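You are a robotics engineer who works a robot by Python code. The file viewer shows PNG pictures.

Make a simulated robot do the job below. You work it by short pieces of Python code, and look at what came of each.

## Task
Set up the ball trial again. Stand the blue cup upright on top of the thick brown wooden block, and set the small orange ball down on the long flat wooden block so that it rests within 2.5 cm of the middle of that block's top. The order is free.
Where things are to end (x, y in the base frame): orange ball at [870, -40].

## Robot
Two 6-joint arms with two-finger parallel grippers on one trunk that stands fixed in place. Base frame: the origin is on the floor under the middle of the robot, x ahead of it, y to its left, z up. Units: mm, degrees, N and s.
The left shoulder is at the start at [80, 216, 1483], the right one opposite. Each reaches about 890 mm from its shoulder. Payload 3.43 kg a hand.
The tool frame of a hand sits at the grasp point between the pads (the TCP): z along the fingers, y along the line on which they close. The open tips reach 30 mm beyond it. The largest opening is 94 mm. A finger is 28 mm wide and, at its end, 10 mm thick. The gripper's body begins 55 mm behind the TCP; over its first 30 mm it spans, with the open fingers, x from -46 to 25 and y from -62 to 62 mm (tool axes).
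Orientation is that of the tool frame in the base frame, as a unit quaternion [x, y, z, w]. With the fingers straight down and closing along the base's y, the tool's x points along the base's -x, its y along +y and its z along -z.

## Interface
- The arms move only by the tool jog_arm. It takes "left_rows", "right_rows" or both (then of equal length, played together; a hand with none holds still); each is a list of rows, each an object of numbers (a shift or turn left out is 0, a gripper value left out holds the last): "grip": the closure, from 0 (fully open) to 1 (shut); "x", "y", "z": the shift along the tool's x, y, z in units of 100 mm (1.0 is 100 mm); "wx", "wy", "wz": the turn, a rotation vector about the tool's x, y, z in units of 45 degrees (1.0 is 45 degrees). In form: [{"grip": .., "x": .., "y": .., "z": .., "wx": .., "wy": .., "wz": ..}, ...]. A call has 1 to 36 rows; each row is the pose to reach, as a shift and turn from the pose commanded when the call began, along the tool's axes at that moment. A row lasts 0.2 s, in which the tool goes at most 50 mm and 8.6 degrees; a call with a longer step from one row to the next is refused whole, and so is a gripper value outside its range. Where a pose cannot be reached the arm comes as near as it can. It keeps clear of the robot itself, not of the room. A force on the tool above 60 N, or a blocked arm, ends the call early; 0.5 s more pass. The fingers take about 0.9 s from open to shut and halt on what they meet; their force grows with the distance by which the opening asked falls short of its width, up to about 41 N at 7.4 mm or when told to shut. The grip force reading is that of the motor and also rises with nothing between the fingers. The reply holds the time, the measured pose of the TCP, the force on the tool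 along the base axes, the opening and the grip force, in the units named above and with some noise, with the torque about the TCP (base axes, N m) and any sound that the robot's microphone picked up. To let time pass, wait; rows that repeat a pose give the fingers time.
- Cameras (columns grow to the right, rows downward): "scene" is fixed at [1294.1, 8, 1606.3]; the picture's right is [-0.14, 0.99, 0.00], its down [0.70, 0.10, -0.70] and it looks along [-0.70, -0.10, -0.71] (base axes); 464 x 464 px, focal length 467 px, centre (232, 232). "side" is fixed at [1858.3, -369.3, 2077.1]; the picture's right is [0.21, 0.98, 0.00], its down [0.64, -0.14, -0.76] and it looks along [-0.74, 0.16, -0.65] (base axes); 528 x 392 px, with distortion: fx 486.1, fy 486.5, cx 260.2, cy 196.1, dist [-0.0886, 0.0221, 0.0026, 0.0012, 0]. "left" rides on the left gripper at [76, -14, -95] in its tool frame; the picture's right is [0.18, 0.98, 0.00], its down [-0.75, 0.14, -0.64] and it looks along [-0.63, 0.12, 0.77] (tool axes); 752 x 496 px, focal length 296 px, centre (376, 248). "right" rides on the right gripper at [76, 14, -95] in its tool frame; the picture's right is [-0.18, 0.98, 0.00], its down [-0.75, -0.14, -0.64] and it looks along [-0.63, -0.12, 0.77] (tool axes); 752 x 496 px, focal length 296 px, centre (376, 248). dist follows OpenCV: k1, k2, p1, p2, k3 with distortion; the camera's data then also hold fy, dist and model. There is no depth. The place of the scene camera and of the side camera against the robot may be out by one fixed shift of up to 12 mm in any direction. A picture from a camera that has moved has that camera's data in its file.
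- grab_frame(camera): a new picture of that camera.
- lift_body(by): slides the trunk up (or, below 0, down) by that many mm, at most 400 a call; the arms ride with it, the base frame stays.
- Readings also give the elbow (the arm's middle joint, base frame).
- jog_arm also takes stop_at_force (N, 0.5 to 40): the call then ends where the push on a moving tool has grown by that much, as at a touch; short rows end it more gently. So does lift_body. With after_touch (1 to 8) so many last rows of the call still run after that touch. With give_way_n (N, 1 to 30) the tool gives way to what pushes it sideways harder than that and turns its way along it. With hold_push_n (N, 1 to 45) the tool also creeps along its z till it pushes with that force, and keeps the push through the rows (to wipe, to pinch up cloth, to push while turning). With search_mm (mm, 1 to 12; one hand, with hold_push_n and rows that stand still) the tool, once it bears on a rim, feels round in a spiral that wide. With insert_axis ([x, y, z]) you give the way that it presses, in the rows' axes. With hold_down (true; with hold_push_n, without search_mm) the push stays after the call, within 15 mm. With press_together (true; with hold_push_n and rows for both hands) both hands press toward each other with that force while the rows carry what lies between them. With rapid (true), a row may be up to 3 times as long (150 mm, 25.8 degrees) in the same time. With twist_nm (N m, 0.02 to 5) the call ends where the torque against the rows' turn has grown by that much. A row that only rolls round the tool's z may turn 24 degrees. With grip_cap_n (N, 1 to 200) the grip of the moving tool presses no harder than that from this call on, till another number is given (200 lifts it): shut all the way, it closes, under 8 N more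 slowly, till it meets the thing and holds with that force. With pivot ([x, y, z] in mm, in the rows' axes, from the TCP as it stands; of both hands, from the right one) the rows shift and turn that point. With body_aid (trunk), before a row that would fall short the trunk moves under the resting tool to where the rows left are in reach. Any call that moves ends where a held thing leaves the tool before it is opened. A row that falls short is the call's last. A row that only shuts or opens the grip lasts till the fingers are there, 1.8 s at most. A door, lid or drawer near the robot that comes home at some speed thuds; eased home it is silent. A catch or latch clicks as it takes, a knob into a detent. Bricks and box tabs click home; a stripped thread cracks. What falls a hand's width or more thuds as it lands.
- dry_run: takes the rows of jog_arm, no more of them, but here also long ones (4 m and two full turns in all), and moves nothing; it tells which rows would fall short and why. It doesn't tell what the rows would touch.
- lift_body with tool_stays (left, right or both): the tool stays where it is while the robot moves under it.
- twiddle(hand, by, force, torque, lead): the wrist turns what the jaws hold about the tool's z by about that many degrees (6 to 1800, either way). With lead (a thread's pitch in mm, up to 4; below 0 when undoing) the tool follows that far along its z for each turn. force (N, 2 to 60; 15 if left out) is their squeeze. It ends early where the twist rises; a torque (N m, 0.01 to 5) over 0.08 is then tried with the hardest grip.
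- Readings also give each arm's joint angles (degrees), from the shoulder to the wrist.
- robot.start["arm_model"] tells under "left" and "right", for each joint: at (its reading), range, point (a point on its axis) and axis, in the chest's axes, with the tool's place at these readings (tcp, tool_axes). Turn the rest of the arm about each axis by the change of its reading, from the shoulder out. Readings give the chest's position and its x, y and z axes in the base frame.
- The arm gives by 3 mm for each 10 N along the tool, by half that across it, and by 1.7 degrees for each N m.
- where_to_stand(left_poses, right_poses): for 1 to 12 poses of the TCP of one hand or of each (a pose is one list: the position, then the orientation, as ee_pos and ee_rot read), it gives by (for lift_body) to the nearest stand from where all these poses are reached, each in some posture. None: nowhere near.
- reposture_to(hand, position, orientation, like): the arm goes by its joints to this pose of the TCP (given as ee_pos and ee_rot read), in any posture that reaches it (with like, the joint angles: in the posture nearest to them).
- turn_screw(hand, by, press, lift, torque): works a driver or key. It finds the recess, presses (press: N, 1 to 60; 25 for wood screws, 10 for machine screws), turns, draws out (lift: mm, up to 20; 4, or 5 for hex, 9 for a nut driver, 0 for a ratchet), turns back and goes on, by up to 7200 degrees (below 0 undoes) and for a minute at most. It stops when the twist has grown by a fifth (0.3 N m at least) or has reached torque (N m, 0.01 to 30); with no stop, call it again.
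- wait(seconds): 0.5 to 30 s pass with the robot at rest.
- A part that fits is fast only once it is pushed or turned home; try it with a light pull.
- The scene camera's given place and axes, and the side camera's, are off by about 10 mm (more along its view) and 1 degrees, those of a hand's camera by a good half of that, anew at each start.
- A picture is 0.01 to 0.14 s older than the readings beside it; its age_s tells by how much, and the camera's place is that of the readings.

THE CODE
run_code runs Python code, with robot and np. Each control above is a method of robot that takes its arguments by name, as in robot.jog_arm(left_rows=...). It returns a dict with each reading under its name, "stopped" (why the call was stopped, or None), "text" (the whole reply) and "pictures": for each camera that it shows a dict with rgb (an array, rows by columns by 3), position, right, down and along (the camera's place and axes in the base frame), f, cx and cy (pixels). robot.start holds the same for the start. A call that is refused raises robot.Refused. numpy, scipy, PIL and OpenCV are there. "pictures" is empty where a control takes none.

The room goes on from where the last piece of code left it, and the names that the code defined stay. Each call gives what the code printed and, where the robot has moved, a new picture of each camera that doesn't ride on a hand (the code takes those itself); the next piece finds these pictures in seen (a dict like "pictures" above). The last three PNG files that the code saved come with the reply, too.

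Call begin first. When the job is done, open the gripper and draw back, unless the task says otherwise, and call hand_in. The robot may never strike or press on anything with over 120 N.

Request:
begin()

```text
The code runs in /workdir/runs/start0.
time_s: 0.0
left_ee_pos: [683.0, 216.2, 1170.5]
left_ee_rot: [0.0, 1.0, 0.0, 0.0]
left_ft_force: [0.1, 0.5, 0.0]
left_torque: [0.02, 0.0, -0.01]
left_gripper_width: 93.9
left_gripper_force: 0.1
left_joint angles: [0.0, 49.3, 0.0, 65.9, 0.0, -115.2, 0.0]
left_elbow: [377.1, 213.7, 1275.9]
right_ee_pos: [645.7, -422.2, 1161.4]
right_ee_rot: [-0.001, 1.0, -0.001, 0.0]
right_ft_force: [-0.5, 0.0, -0.8]
right_torque: [0.02, 0.02, 0.01]
right_gripper_width: 94.4
right_gripper_force: 0.1
right_joint angles: [20.1, 48.8, 0.0, 65.3, 0.0, -114.1, -20.0]
right_elbow: [359.5, -318.7, 1270.4]
trunk travel left (down, up): [-814.0, 26.0]
chest position: [0.8, -0.6, 1482.6]
chest axes: [[1.0, 0.0, -0.0003], [0.0, 1.0, 0.0001], [0.0003, -0.0001, 1.0]]
at 0 s; pictures: scene, side
```

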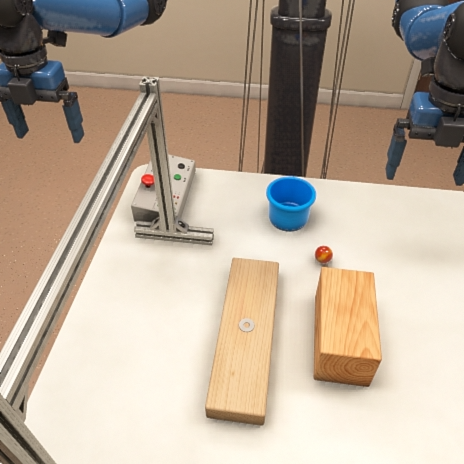

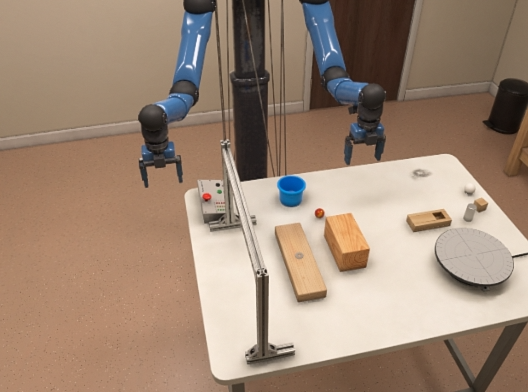

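```python
from PIL import Image
import cv2
print(robot.start.keys())
print({k:v for k,v in robot.start.items() if k not in('pictures','text')})
P={}
for c in ['scene','side','left','right']:
    r=robot.grab_frame(camera=c)
    p=r['pictures'][c]; P[c]=p
    print(c,{k:v for k,v in p.items() if k!='rgb'})
def up(rgb,name,s=2,box=None):
    im=Image.fromarray(rgb)
    if box: im=im.crop(box)
    im.resize((int(im.width*s),int(im.height*s)),Image.BICUBIC).save(name)
up(P['scene']['rgb'],'a.png',2.5)
up(P['left']['rgb'],'b.png',1.5)
up(P['side']['rgb'],'c.png',2.5)
```

```text
dict_keys(['stopped', 'text', 'time_s', 'left_ee_pos', 'left_ee_rot', 'left_ft_force', 'left_torque', 'left_gripper_width', 'left_gripper_force', 'left_joint angles', 'left_elbow', 'right_ee_pos', 'right_ee_rot', 'right_ft_force', 'right_torque', 'right_gripper_width', 'right_gripper_force', 'right_joint angles', 'right_elbow', 'trunk travel left (down, up)', 'chest position', 'chest axes', 'pictures', 'arm_model'])
{'stopped': None, 'time_s': 0.0, 'left_ee_pos': [683.0, 216.2, 1170.5], 'left_ee_rot': [0.0, 1.0, 0.0, 0.0], 'left_ft_force': [0.1, 0.5, 0.0], 'left_torque': [0.02, 0.0, -0.01], 'left_gripper_width': 93.9, 'left_gripper_force': 0.1, 'left_joint angles': [0.0, 49.3, 0.0, 65.9, 0.0, -115.2, 0.0], 'left_elbow': [377.1, 213.7, 1275.9], 'right_ee_pos': [645.7, -422.2, 1161.4], 'right_ee_rot': [-0.001, 1.0, -0.001, 0.0], 'right_ft_force': [-0.5, 0.0, -0.8], 'right_torque': [0.02, 0.02, 0.01], 'right_gripper_width': 94.4, 'right_gripper_force': 0.1, 'right_joint angles': [20.1, 48.8, 0.0, 65.3, 0.0, -114.1, -20.0], 'right_elbow': [359.5, -318.7, 1270.4], 'trunk travel left (down, up)': [-814.0, 26.0], 'chest position': [0.8, -0.6, 1482.6], 'chest axes': [[1.0, 0.0, -0.0003], [0.0, 1.0, 0.0001],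 [0.0003, -0.0001, 1.0]], 'arm_model': {'left': {'at': [0.0, 49.3, 0.0, 65.87, 0.0, -115.17, 0.0], 'range': [[-107.0, 107.0], [-66.0, 124.0], [0.0, 0.0], [2.0, 147.0], [-164.0, 164.0], [-115.0, 115.0], [-172.0, 172.0]], 'point': [[79.5, 215.7, 102.1], [79.5, 215.7, 0.2], [161.9, 215.7, -70.7], [378.5, 215.7, -208.0], [486.2, 215.7, -198.2], [681.6, 215.7, -106.3], [681.6, 215.7, -176.3]], 'axis': [[-0.0003, 0.0001, 1.0], [0.0, -1.0, 0.0001], [0.0, 0.0, 0.0], [0.0, -1.0, 0.0001], [-0.9049, 0.0, -0.4256], [0.0, -1.0, 0.0], [-0.0004, 0.0, 1.0]], 'slides': [False, False, False, False, False, False, False], 'tcp': [681.7, 215.7, -311.3], 'tool_axes': [[-1.0, -0.0001, -0.0004], [-0.0001, 1.0, 0.0], [0.0004, 0.0, -1.0]]}, 'right': {'at': [20.06, 48.79, 0.0, 65.3, 0.01, -114.09, -20.04], 'range': [[-107.0, 107.0], [-66.0, 124.0], [0.0, 0.0], [2.0, 147.0], [-164.0, 164.0], [-115.0, 115.0], [-172.0, 172.0]], 'point': [[79.5, -215.5, 102.1], [79.5, -215.6, 0.2], [156.4, -243.6, -71.4], [358.6, -317.5, -210.6], [459.9, -354.5, -202.8], [645.1, -422.1, -114.6], [645.1, -422.1, -184.6]], 'axis': [[0.0003, -0.0001, -1.0], [-0.343, -0.9393, -0.0001], [0.0, 0.0, 0.0], [-0.343, -0.9393, -0.0001], [0.8573, -0.3131, 0.4086], [-0.343, -0.9393, -0.0002], [0.0004, 0.0, -1.0]], 'slides': [False, False, False, False, False, False, False], 'tcp': [645.1, -422.1, -319.6], 'tool_axes': [[-1.0, 0.0003, -0.0004], [0.0003, 1.0, 0.0], [0.0004, 0.0, -1.0]]}}}
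scene {'position': array([1294.1,    8. , 1606.3]), 'right': array([-0.1429,  0.9897,  0.    ]), 'down': array([ 0.7025,  0.1014, -0.7044]), 'along': array([-0.6972, -0.1007, -0.7098]), 'f': 466.6, 'cx': 232.0, 'cy': 232.0, 'age_s': 0.013}
side {'position': array([1858.3, -369.3, 2077.1]), 'right': array([0.2118, 0.9773, 0.    ]), 'down': array([ 0.6394, -0.1385, -0.7562]), 'along': array([-0.7391,  0.1601, -0.6543]), 'f': 486.1, 'cx': 260.2, 'cy': 196.1, 'fy': 486.5, 'dist': array([-0.0886,  0.0221,  0.0026,  0.0012,  0.    ]), 'model': 'radial', 'age_s': 0.032}
left {'position': array([ 604.9,  201.7, 1265.7]), 'right': array([-1.847e-01,  9.828e-01,  5.000e-04]), 'down': array([0.7534, 0.1412, 0.6423]), 'along': array([ 0.6312,  0.119 , -0.7665]), 'f': 295.5, 'cx': 376.0, 'cy': 248.0, 'age_s': 0.026}
right {'position': array([ 570.5, -409.1, 1256.1]), 'right': array([ 0.1847,  0.9828, -0.    ]), 'down': array([ 0.7542, -0.1417,  0.6411]), 'along': array([ 0.6301, -0.1184, -0.7674]), 'f': 295.5, 'cx': 376.0, 'cy': 248.0, 'age_s': 0.04}
at 0 s; pictures: a.png, b.png, c.png
```

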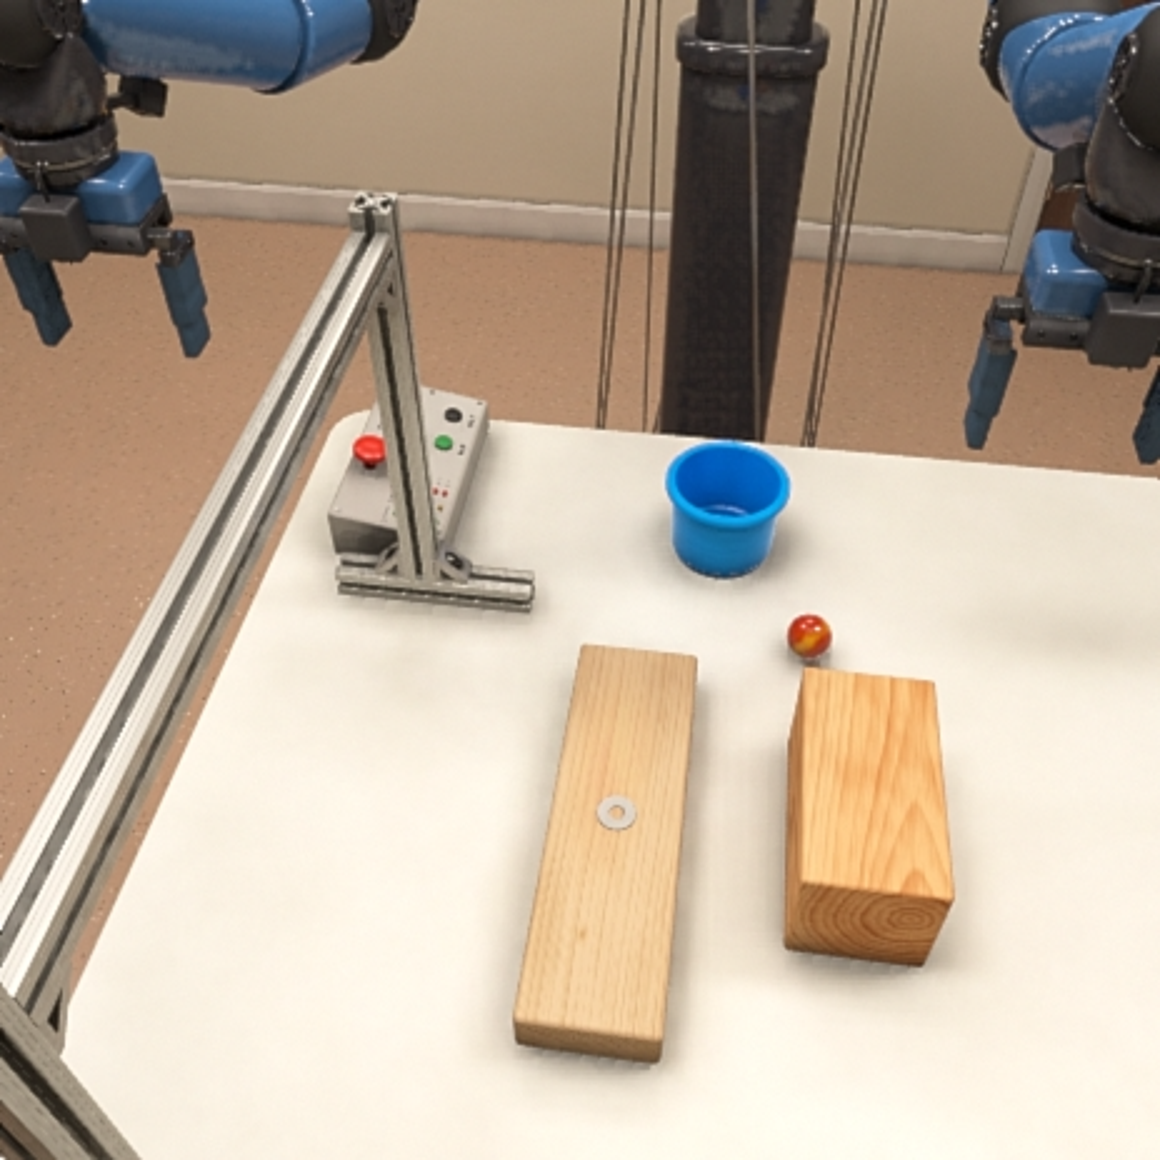

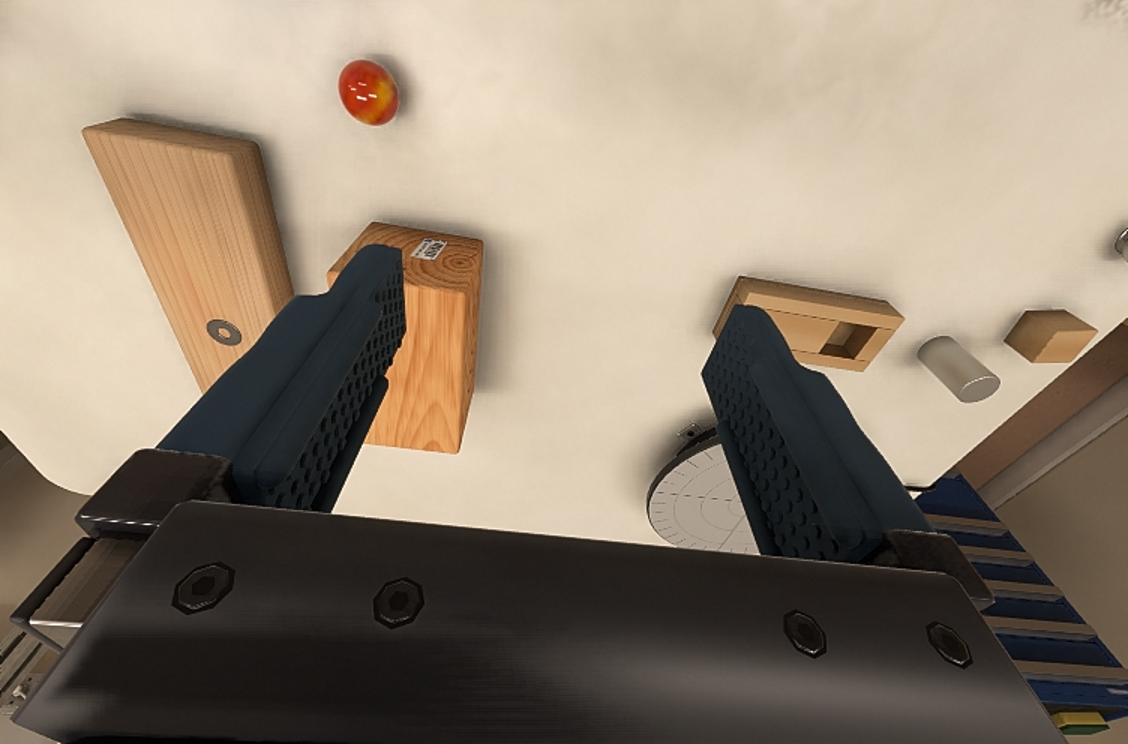

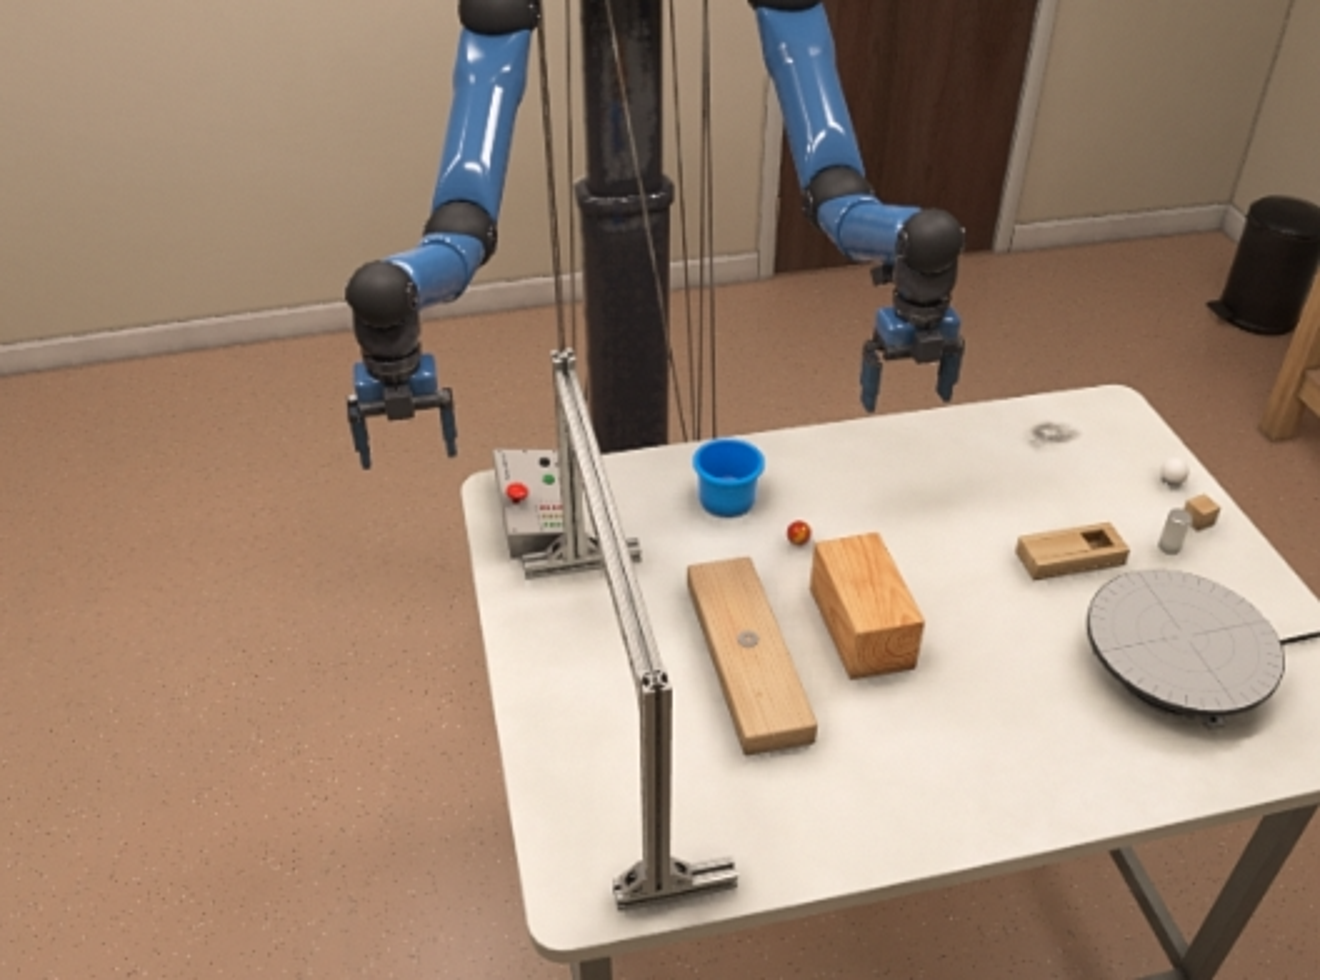

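```python
def ray(p,u,v):
    fx=p['f']; fy=p.get('fy',fx)
    if 'dist' in p:
        K=np.array([[fx,0,p['cx']],[0,fy,p['cy']],[0,0,1.]])
        x,y=cv2.undistortPoints(np.array([[[u,v]]],float),K,np.array(p['dist'],float))[0,0]
    else: x=(u-p['cx'])/fx; y=(v-p['cy'])/fy
    d=x*np.array(p['right'])+y*np.array(p['down'])+np.array(p['along'])
    return np.array(p['position'],float),d/np.linalg.norm(d)
def tri(rs):
    A=np.zeros((3,3));b=np.zeros(3)
    for o,d in rs:
        M=np.eye(3)-np.outer(d,d);A+=M;b+=M@o
    X=np.linalg.solve(A,b)
    return X.round(1),[round(float(np.linalg.norm(np.cross(X-o,d))),1) for o,d in rs]
def onz(p,u,v,z):
    o,d=ray(p,u,v); return (o+d*(z-o[2])/d[2]).round(1)
def proj(p,X):
    q=np.array(X,float)-p['position']
    x,y,z=q@p['right'],q@p['down'],q@p['along']
    x/=z;y/=z
    if 'dist' in p:
        k1,k2,p1,p2,k3=p['dist'];r2=x*x+y*y
        x,y=x*(1+k1*r2+k2*r2*r2)+2*p1*x*y+p2*(r2+2*x*x), y*(1+k1*r2+k2*r2*r2)+p1*(r2+2*y*y)+2*p2*x*y
    return np.array([p['cx']+p['f']*x,p['cy']+p.get('fy',p['f'])*y])
def T(sc=None,si=None,le=None):
    rs=[]
    if sc: rs.append(ray(P['scene'],sc[0]/2.5,sc[1]/2.5))
    if si: rs.append(ray(P['side'],si[0]/2.5,si[1]/2.5))
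    if le: rs.append(ray(P['left'],le[0]/1.5,le[1]/1.5))
    return tri(rs)
print('ball',T((809,636),(798,532),(368,92)))
print('washer',T((616,812),(748,639),(224,332)))
print('cup rim',T((728,485),(729,460)))
print('thick top near-left',T((935,681),(878,534),(468,292)))
print('thick top near-right',T((805,669),(815,541),(328,276)))
print('thick top far-left',T((953,900),(922,624),(460,453)))
print('thick top far-right',T((801,884),(855,634)))
print('thick bottom far-left',T((923,965),(916,668)))
print('thick bottom far-right',T((785,948),(850,677)))
print('flat top near-right',T((582,645),(688,566),(83,129)))
print('flat top near-left',T((697,656),(751,558),(252,156)))
print('flat top far-right',T((514,1018),(744,740)))
print('flat top far-left',T((662,1041),(816,729)))
print('gantry near top',T((373,202),(563,355)))
print('left finger',T((975,443),(869,408)))
```

```text
ball (array([675.5,  93.1, 929.3]), [8.9, 11.8, 7.7])
washer (array([872.2, -35.1, 952.4]), [10.0, 12.6, 7.8])
cup rim (array([569.6,  23.4, 983.5]), [8.4, 8.4])
thick top near-left (array([769.4, 169.5, 995.7]), [10.7, 11.3, 4.4])
thick top near-right (array([ 771.7,   81.2, 1001. ]), [8.2, 10.1, 6.4])
thick top far-left (array([936.4, 167.8, 998.7]), [10.9, 10.8, 1.9])
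thick top far-right (array([904.5,  93.9, 954. ]), [5.9, 5.9])
thick bottom far-left (array([895.3, 191.8, 854.5]), [7.7, 7.7])
thick bottom far-right (array([907.2,  94.6, 875.3]), [6.7, 6.7])
flat top near-right (array([725.8, -77.5, 949.1]), [8.1, 13.3, 9.1])
flat top near-left (array([723.3,  12. , 942. ]), [10.9, 12.1, 2.4])
flat top far-right (array([994. , -72.9, 903.4]), [7.6, 7.6])
flat top far-left (array([990.4,  19.2, 893.5]), [7.4, 7.4])
gantry near top (array([ 655.9, -214.9, 1256.2]), [7.8, 7.8])
left finger (array([ 706.6,  165.4, 1152.9]), [7.0, 7.0])
at 0 s; pictures: none, as the robot has not moved
```

```python
from scipy.spatial.transform import Rotation as R, Slerp
from scipy.optimize import least_squares
S={'last':robot.start}
def upd(r):
    if 'left_ee_pos' in r: S['last']=r
    return r
def pose(h='left'):
    r=S['last']; return np.array(r[h+'_ee_pos'],float),R.from_quat(r[h+'_ee_rot'])
R0=R.from_quat([0,1,0,0])
def ori(yaw=0,tilt=0,roll=0):
    # tilt: fingers lean forward; yaw about base z; roll about tool z
    return R.from_euler('z',yaw,degrees=True)*R.from_euler('y',-tilt,degrees=True)*R0*R.from_euler('z',roll,degrees=True)
def mkrows(h,p1,r1=None,step=25,astep=5,grip=None,n=None):
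    p0,r0=pose(h)
    if r1 is None: r1=r0
    d=r0.inv().apply(np.array(p1,float)-p0); w=(r0.inv()*r1).as_rotvec(degrees=True)
    if n is None: n=max(2,int(np.ceil(max(np.linalg.norm(d)/step,np.linalg.norm(w)/astep)*1.3)))
    rows=[]
    for i in range(1,n+1):
        t=i/n; s=0.5*t+0.5*(3*t*t-2*t**3)
        row=dict(x=d[0]*s/100,y=d[1]*s/100,z=d[2]*s/100,wx=w[0]*s/45,wy=w[1]*s/45,wz=w[2]*s/45)
        row={k:float(v) for k,v in row.items()}
        if grip is not None: row['grip']=grip
        rows.append(row)
    return rows
def show(r,h='left'):
    print('stopped:',r['stopped'],'| t',r['time_s'],'| pos',r[h+'_ee_pos'],'rot',r[h+'_ee_rot'],'F',r[h+'_ft_force'],'w',r[h+'_gripper_width'],'gf',r[h+'_gripper_force'],'elbow',r[h+'_elbow'],'q',r[h+'_joint angles'],'chest',r['chest position'])
    for l in r['text'].split('\n'):
        if any(k in l.lower() for k in('sound','short','heard','thud','click')): print('  >>',l)
def move(h,p1,r1=None,step=25,astep=5,grip=None,n=None,**kw):
    rows=mkrows(h,p1,r1,step,astep,grip,n)
    assert len(rows)<=36,len(rows)
    r=upd(robot.jog_arm(**{h+'_rows':rows},**kw)); show(r,h); return r
def dry(h,p1,r1=None,**k):
    r=robot.dry_run(**{h+'_rows':mkrows(h,p1,r1,**k)}); print(r['text'])
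AM=robot.start['arm_model']
def fk(h,q,chest):
    m=AM[h]; pts=[np.array(p,float) for p in m['point']]+[np.array(m['tcp'],float)]
    ax=[np.array(a,float) for a in m['axis']]; Rt=R.from_matrix(np.array(m['tool_axes']).T)
    for i in range(7):
        if np.linalg.norm(ax[i])<.5: continue
        Q=R.from_rotvec(ax[i]/np.linalg.norm(ax[i])*np.radians(q[i]-m['at'][i]))
        for j in range(i+1,8): pts[j]=pts[i]+Q.apply(pts[j]-pts[i])
        for j in range(i+1,7): ax[j]=Q.apply(ax[j])
        Rt=Q*Rt
    return np.array(pts)+chest,Rt
def ik(h,p,r,cz,q0=None):
    m=AM[h]; idx=[0,1,3,4,5,6]; ch=np.array([0.8,-0.6,cz])
    lo=np.array([m['range'][i][0] for i in idx]);hi=np.array([m['range'][i][1] for i in idx]); lo[2]=12
    if q0 is None: q0=[0,50,0,60,0,-70,0]
    def f(x):
        q=np.zeros(7);q[idx]=x;pts,Rt=fk(h,q,ch)
        return np.r_[pts[-1]-p,(Rt*r.inv()).as_rotvec(degrees=True)*3]
    s=least_squares(f,np.clip(np.array(q0,float)[idx],lo+.1,hi-.1),bounds=(lo,hi))
    q=np.zeros(7);q[idx]=s.x;pts,_=fk(h,q,ch)
    return q.round(1),round(float(np.linalg.norm(s.fun)),1),pts[3].round(),pts[5].round()
for nm,(u,v) in dict(nearright=(463,482),farright=(535,955),nearleft=(1130,385),edge=(780,428)).items():
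    print(nm,onz(P['side'],u/2.5,v/2.5,905))
for cz in (1300,1250,1200,1150):
    o=ori(-18,46); print(cz,'ball place',ik('left',np.array([872,-38,968])-o.apply([0,0,20]),o,cz))
    o=ori(-7,36); print(cz,'cup place',ik('left',np.array([850,125,1060]),o,cz))
    o=ori(-20,36); print(cz,'cup pick',ik('left',np.array([570,23,975]),o,cz))
for cz in (1483,1400,1350): print(cz,'ball pick',ik('left',np.array([675,93,950]),ori(-12,0),cz))
dry('right',[520,-630,1170],ori(-20,10))
up(P['scene']['rgb'],'a.png',8,(255,165,345,280))
up(P['left']['rgb'],'b.png',4,(40,20,340,260))
up(P['right']['rgb'],'c.png',1.5)
```

```text
nearright [ 456.6 -351.5  905. ]
farright [1223.5 -353.9  905. ]
nearleft [440.5 753.9 905. ]
edge [431.5 147.6 905. ]
1300 ball place (array([-17.7,  69.1,   0. ,  12.5,   0.4, -34.5,  -0.6]), 6.9, array([ 416.,  108., 1206.]), array([ 710.,   15., 1123.]))
1300 cup place (array([ -6.6,  63. ,   0. ,  43.9,   0.2, -70.9,  -0.4]), 0.0, array([ 418.,  176., 1169.]), array([ 730.,  140., 1226.]))
1300 cup pick (array([-21.8,  16.7,   0. , 113.6,  -1.1, -94.3,   1.4]), 0.0, array([210., 163., 964.]), array([ 457.,   64., 1141.]))
1250 ball place (array([-17.7,  68.5,   0. ,  23.2,   0.3, -45.7,  -0.5]), 0.0, array([ 415.,  109., 1152.]), array([ 718.,   12., 1124.]))
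1250 cup place (array([ -6.6,  66.3,   0. ,  46.1,   0.2, -76.5,  -0.4]), 0.0, array([ 425.,  175., 1139.]), array([ 730.,  140., 1226.]))
1250 cup pick (array([ -21.8,   21.6,    0. ,  117. ,   -1.1, -102.7,    1.2]), 0.0, array([236., 153., 927.]), array([ 457.,   64., 1141.]))
1200 ball place (array([-17.7,  68.3,   0. ,  32.6,   0.3, -54.9,  -0.4]), 0.0, array([ 414.,  109., 1101.]), array([ 718.,   12., 1124.]))
1200 cup place (array([ -6.6,  70.7,   0. ,  46.1,   0.2, -80.8,  -0.3]), 0.0, array([ 432.,  174., 1116.]), array([ 730.,  140., 1226.]))
1200 cup pick (array([ -21.8,   27.5,    0. ,  119.2,   -1.2, -110.7,    1.1]), 0.0, array([266., 141., 896.]), array([ 457.,   64., 1141.]))
1150 ball place (array([-17.7,  71. ,   0. ,  35.9,   0.3, -60.9,  -0.4]), 0.0, array([ 418.,  107., 1067.]), array([ 718.,   12., 1124.]))
1150 cup place (array([ -6.6,  76.1,   0. ,  43.8,   0.2, -83.9,  -0.3]), 0.0, array([ 439.,  174., 1099.]), array([ 730.,  140., 1226.]))
1150 cup pick (array([ -21.9,   32.5,    0. ,  120.9,   -1.2, -115. ,    0.9]), 8.6, array([290., 131., 865.]), array([ 453.,   66., 1132.]))
1483 ball pick (array([-11.6,  55.6,   0. ,  12.5,   0. , -67.1,  -0.4]), 4.2, array([ 394.,  151., 1309.]), array([ 669.,   94., 1156.]))
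1400 ball pick (array([-11.6,  46.4,   0. ,  46.2,   0. , -92.7,  -0.4]), 0.0, array([ 363.,  157., 1177.]), array([ 675.,   93., 1155.]))
1350 ball pick (array([ -11.6,   46.5,    0. ,   55. ,    0. , -101.5,   -0.4]), 0.0, array([ 363.,  157., 1128.]), array([ 675.,   93., 1155.]))
every row is in reach
at 0 s; pictures: scene, side, a.png, b.png, c.png
```

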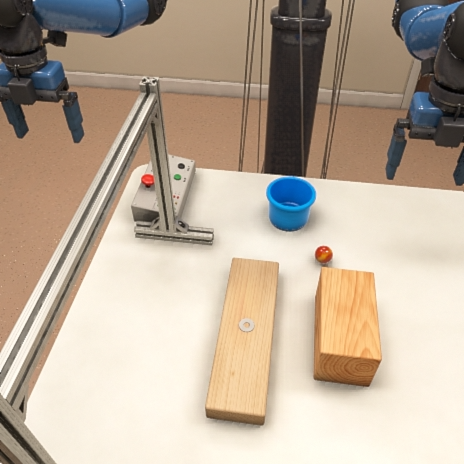

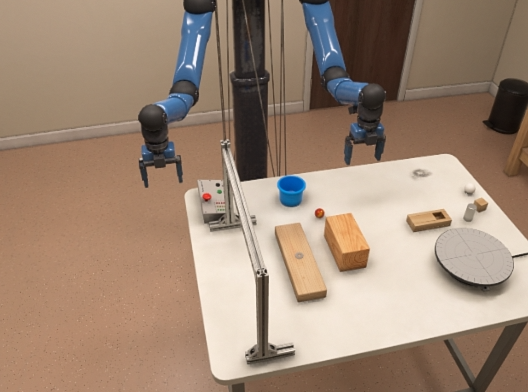

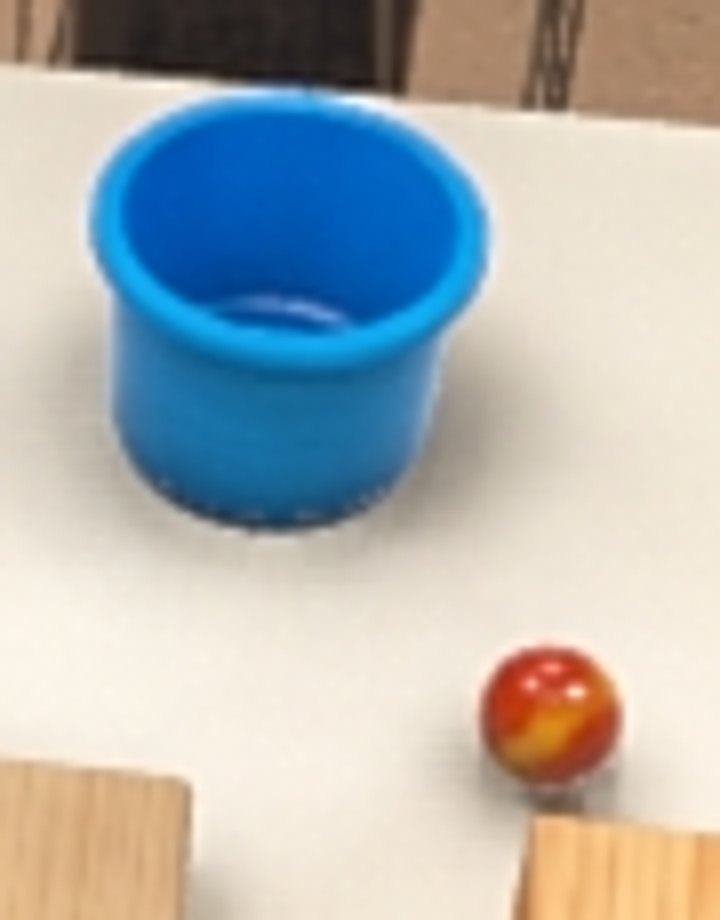

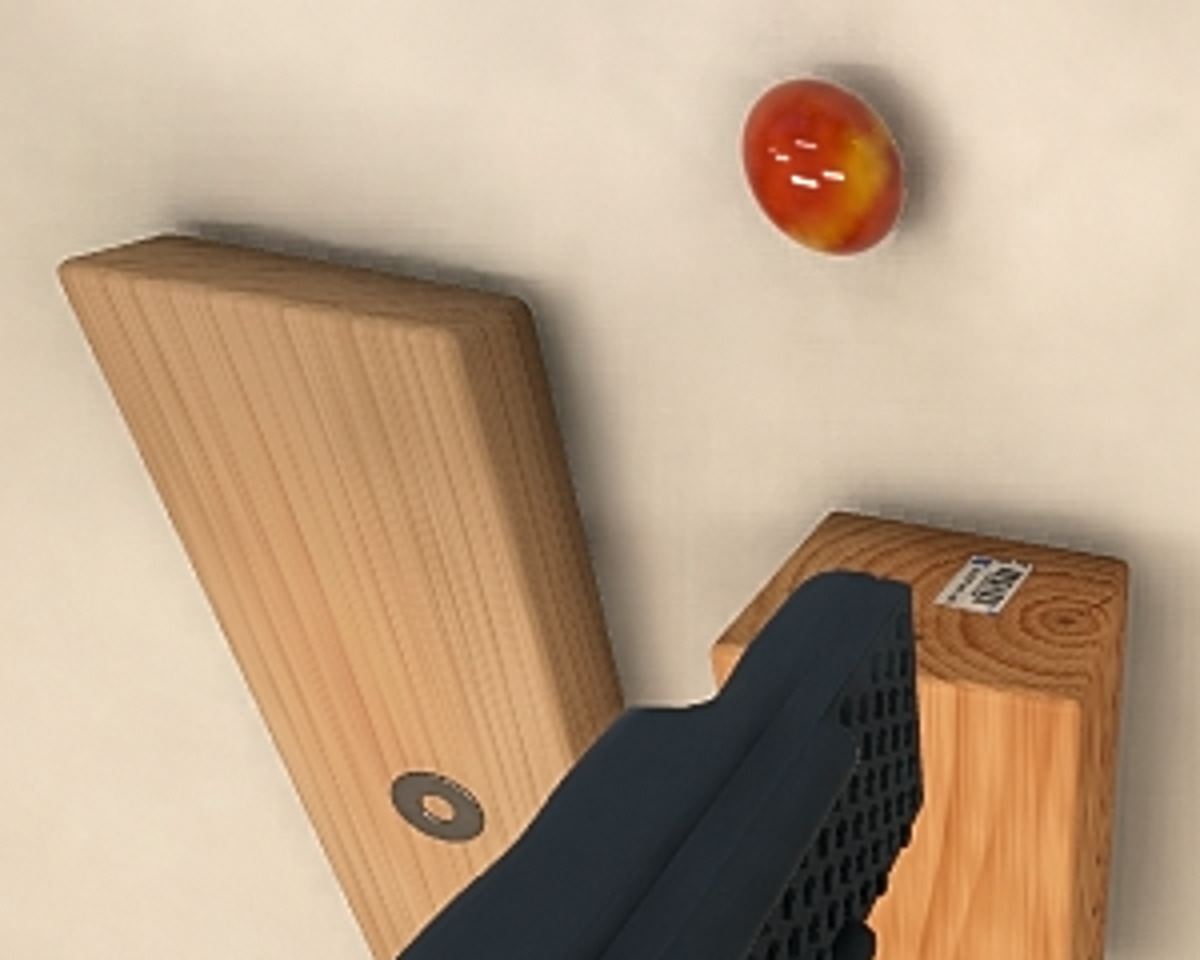

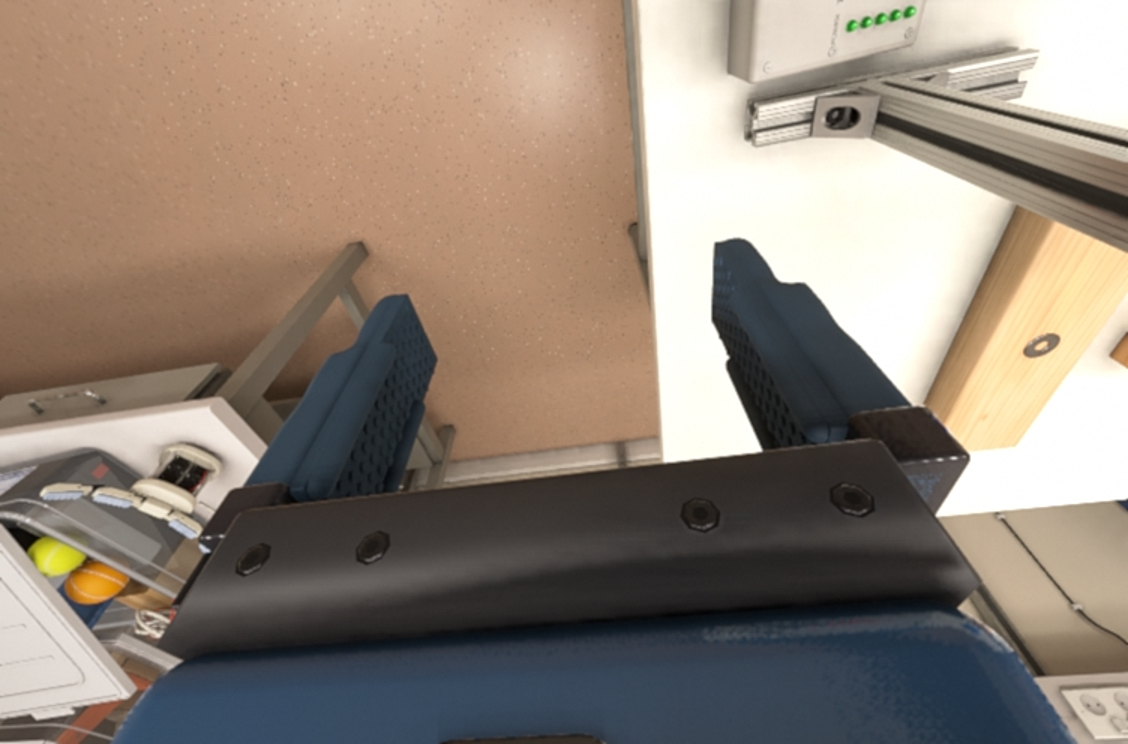

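```python
print(onz(P['right'],360/1.5,245/1.5,0),onz(P['right'],220/1.5,398/1.5,900))
move('right',[560,-620,1170],ori(-25,12))
V=[]
def view(name=None,s=1.5):
    r=upd(robot.grab_frame(camera='left')); p=r['pictures']['left']
    if 'left_ee_pos' in r: p['tp'],p['tr']=pose('left')
    V.append(p)
    if name: up(p['rgb'],name,s)
    print('view',len(V)-1,p.get('tp'))
    return p
view()
move('left',[640,100,1110],ori(0,0)); view('a.png')
move('left',[560,60,1100],ori(-10,0)); view('b.png')
```

```text
[ 1005.  -1109.2    -0. ] [ 829.6 -843.1  900. ]
stopped: None | t 3.0 | pos [559.6, -621.3, 1169.9] rot [0.214, 0.971, -0.019, 0.102] F [-0.5, 0.7, -0.4] w 94.4 gf 0.1 elbow [295.1, -407.7, 1258.7] q [41.3, 46.3, 0.0, 71.0, 3.7, -105.7, -14.9] chest [0.8, -0.7, 1482.6]
view 0 None
stopped: None | t 5.1 | pos [637.7, 100.5, 1109.9] rot [0.0, 1.0, 0.001, 0.0] F [0.4, -0.4, -0.2] w 93.9 gf 0.1 elbow [338.8, 162.2, 1229.4] q [-11.7, 40.2, 0.0, 72.0, 0.0, -112.1, 11.7] chest [0.6, -0.9, 1482.6]
view 1 None
stopped: None | t 6.2 | pos [602.4, 78.3, 1103.7] rot [0.043, 0.999, 0.001, 0.001] F [0.1, 0.8, 0.3] w 93.9 gf 0.0 elbow [308.2, 155.4, 1203.6] q [-14.7, 34.7, 0.0, 80.6, -0.1, -115.3, 9.7] chest [0.9, -0.6, 1482.6]
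  >> left hand out of reach, approached as far as the arm can: row 3 (row 3: joint 5 at its end (1 is at the shoulder); short by 12.0 mm and 1.0 degrees)
view 2 None
at 6 s; pictures: scene, side, a.png, b.png
```

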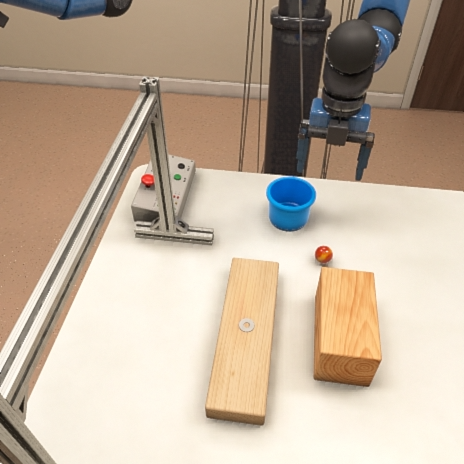

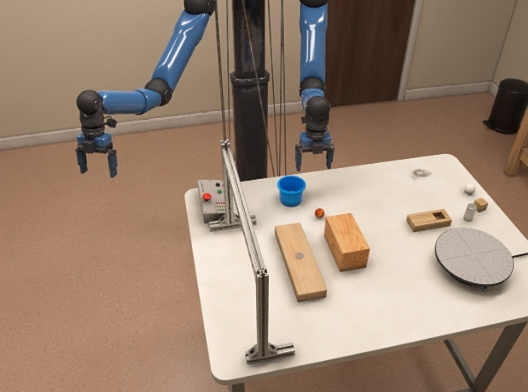

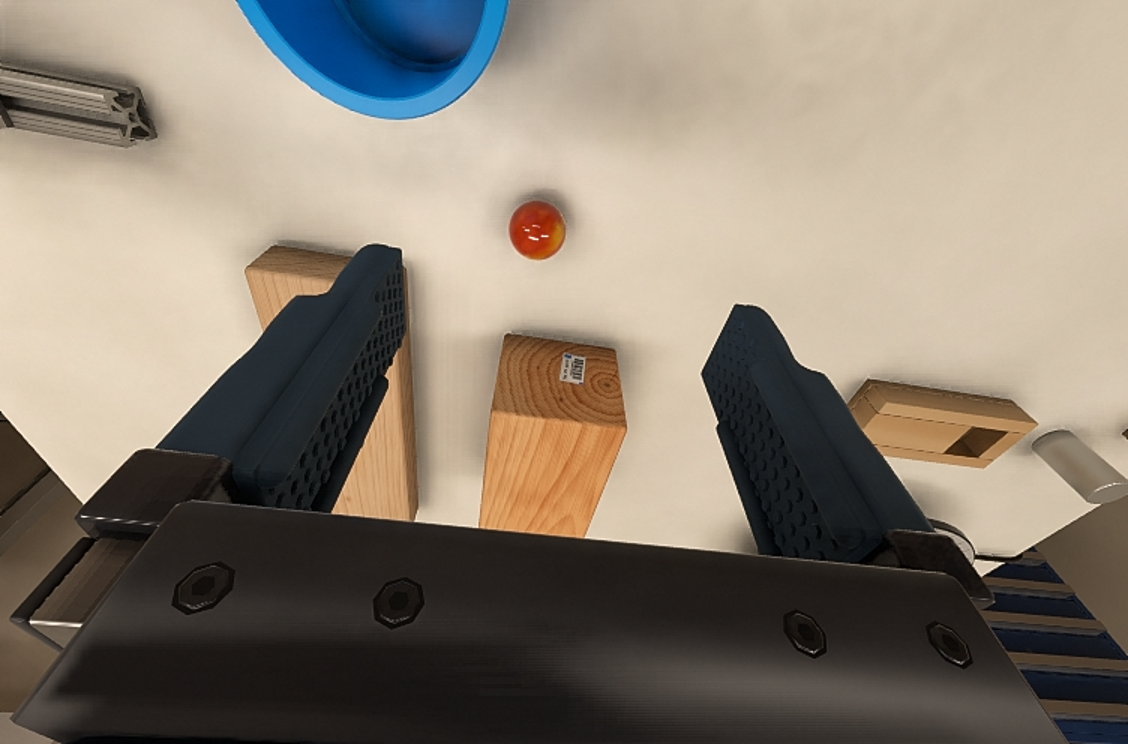

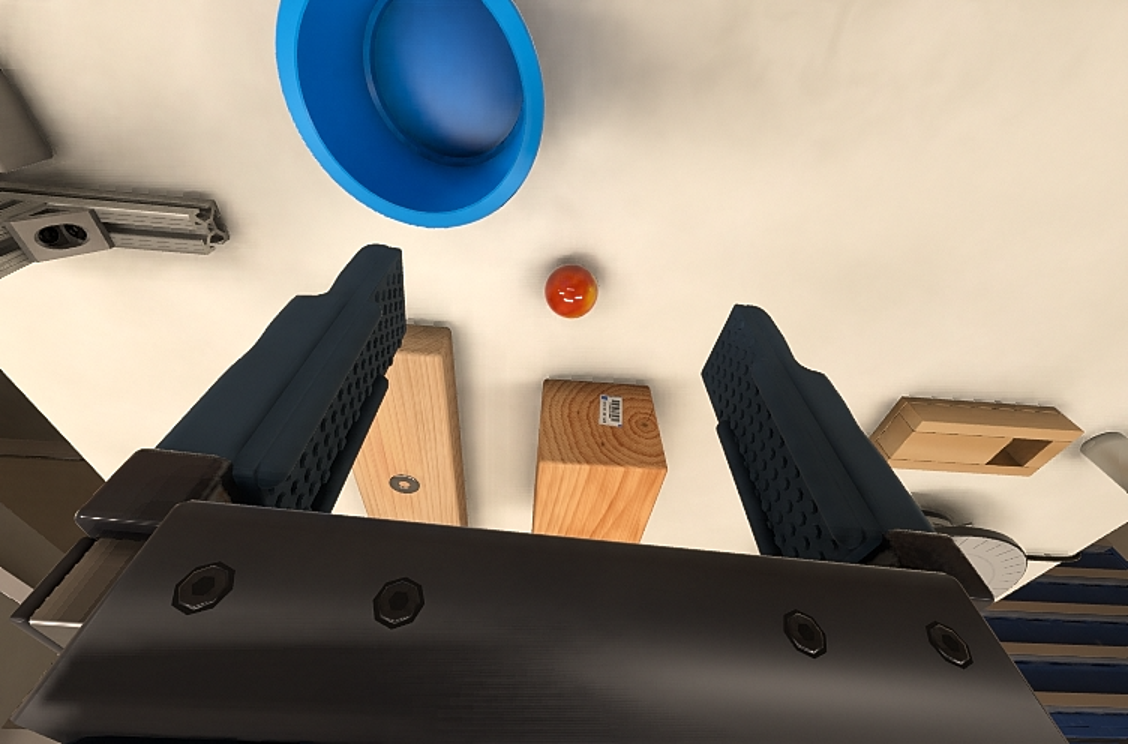

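```python
move('left',[700,20,1075],ori(0,0)); view('a.png')
move('left',[680,60,1070],ori(-50,0)); view('b.png')
move('left',[690,40,1075],ori(40,0)); view('c.png')
```

```text
stopped: None | t 7.9 | pos [699.8, 21.3, 1074.9] rot [0.001, 1.0, -0.003, -0.001] F [-0.3, -0.5, -0.8] w 93.9 gf 0.1 elbow [398.2, 116.9, 1336.1] q [-17.3, 60.4, 0.0, 26.2, 0.3, -86.6, 17.2] chest [1.0, -0.8, 1482.6]
view 3 None
stopped: None | t 10.8 | pos [681.5, 59.5, 1069.8] rot [0.422, 0.907, -0.001, 0.001] F [0.4, 0.9, -0.3] w 93.9 gf 0.0 elbow [370.9, 137.4, 1273.6] q [-14.6, 49.4, 0.0, 47.4, 0.1, -96.6, -35.4] chest [0.8, -0.7, 1482.6]
view 4 None
stopped: None | t 16.1 | pos [688.6, 38.9, 1074.9] rot [-0.34, 0.94, 0.003, 0.002] F [0.5, -0.1, -0.1] w 93.9 gf 0.0 elbow [381.7, 127.9, 1299.1] q [-16.2, 53.7, 0.0, 39.9, -0.2, -93.6, 56.1] chest [0.8, -0.8, 1482.6]
view 5 None
at 16 s; pictures: scene, side, a.png, b.png, c.png
```

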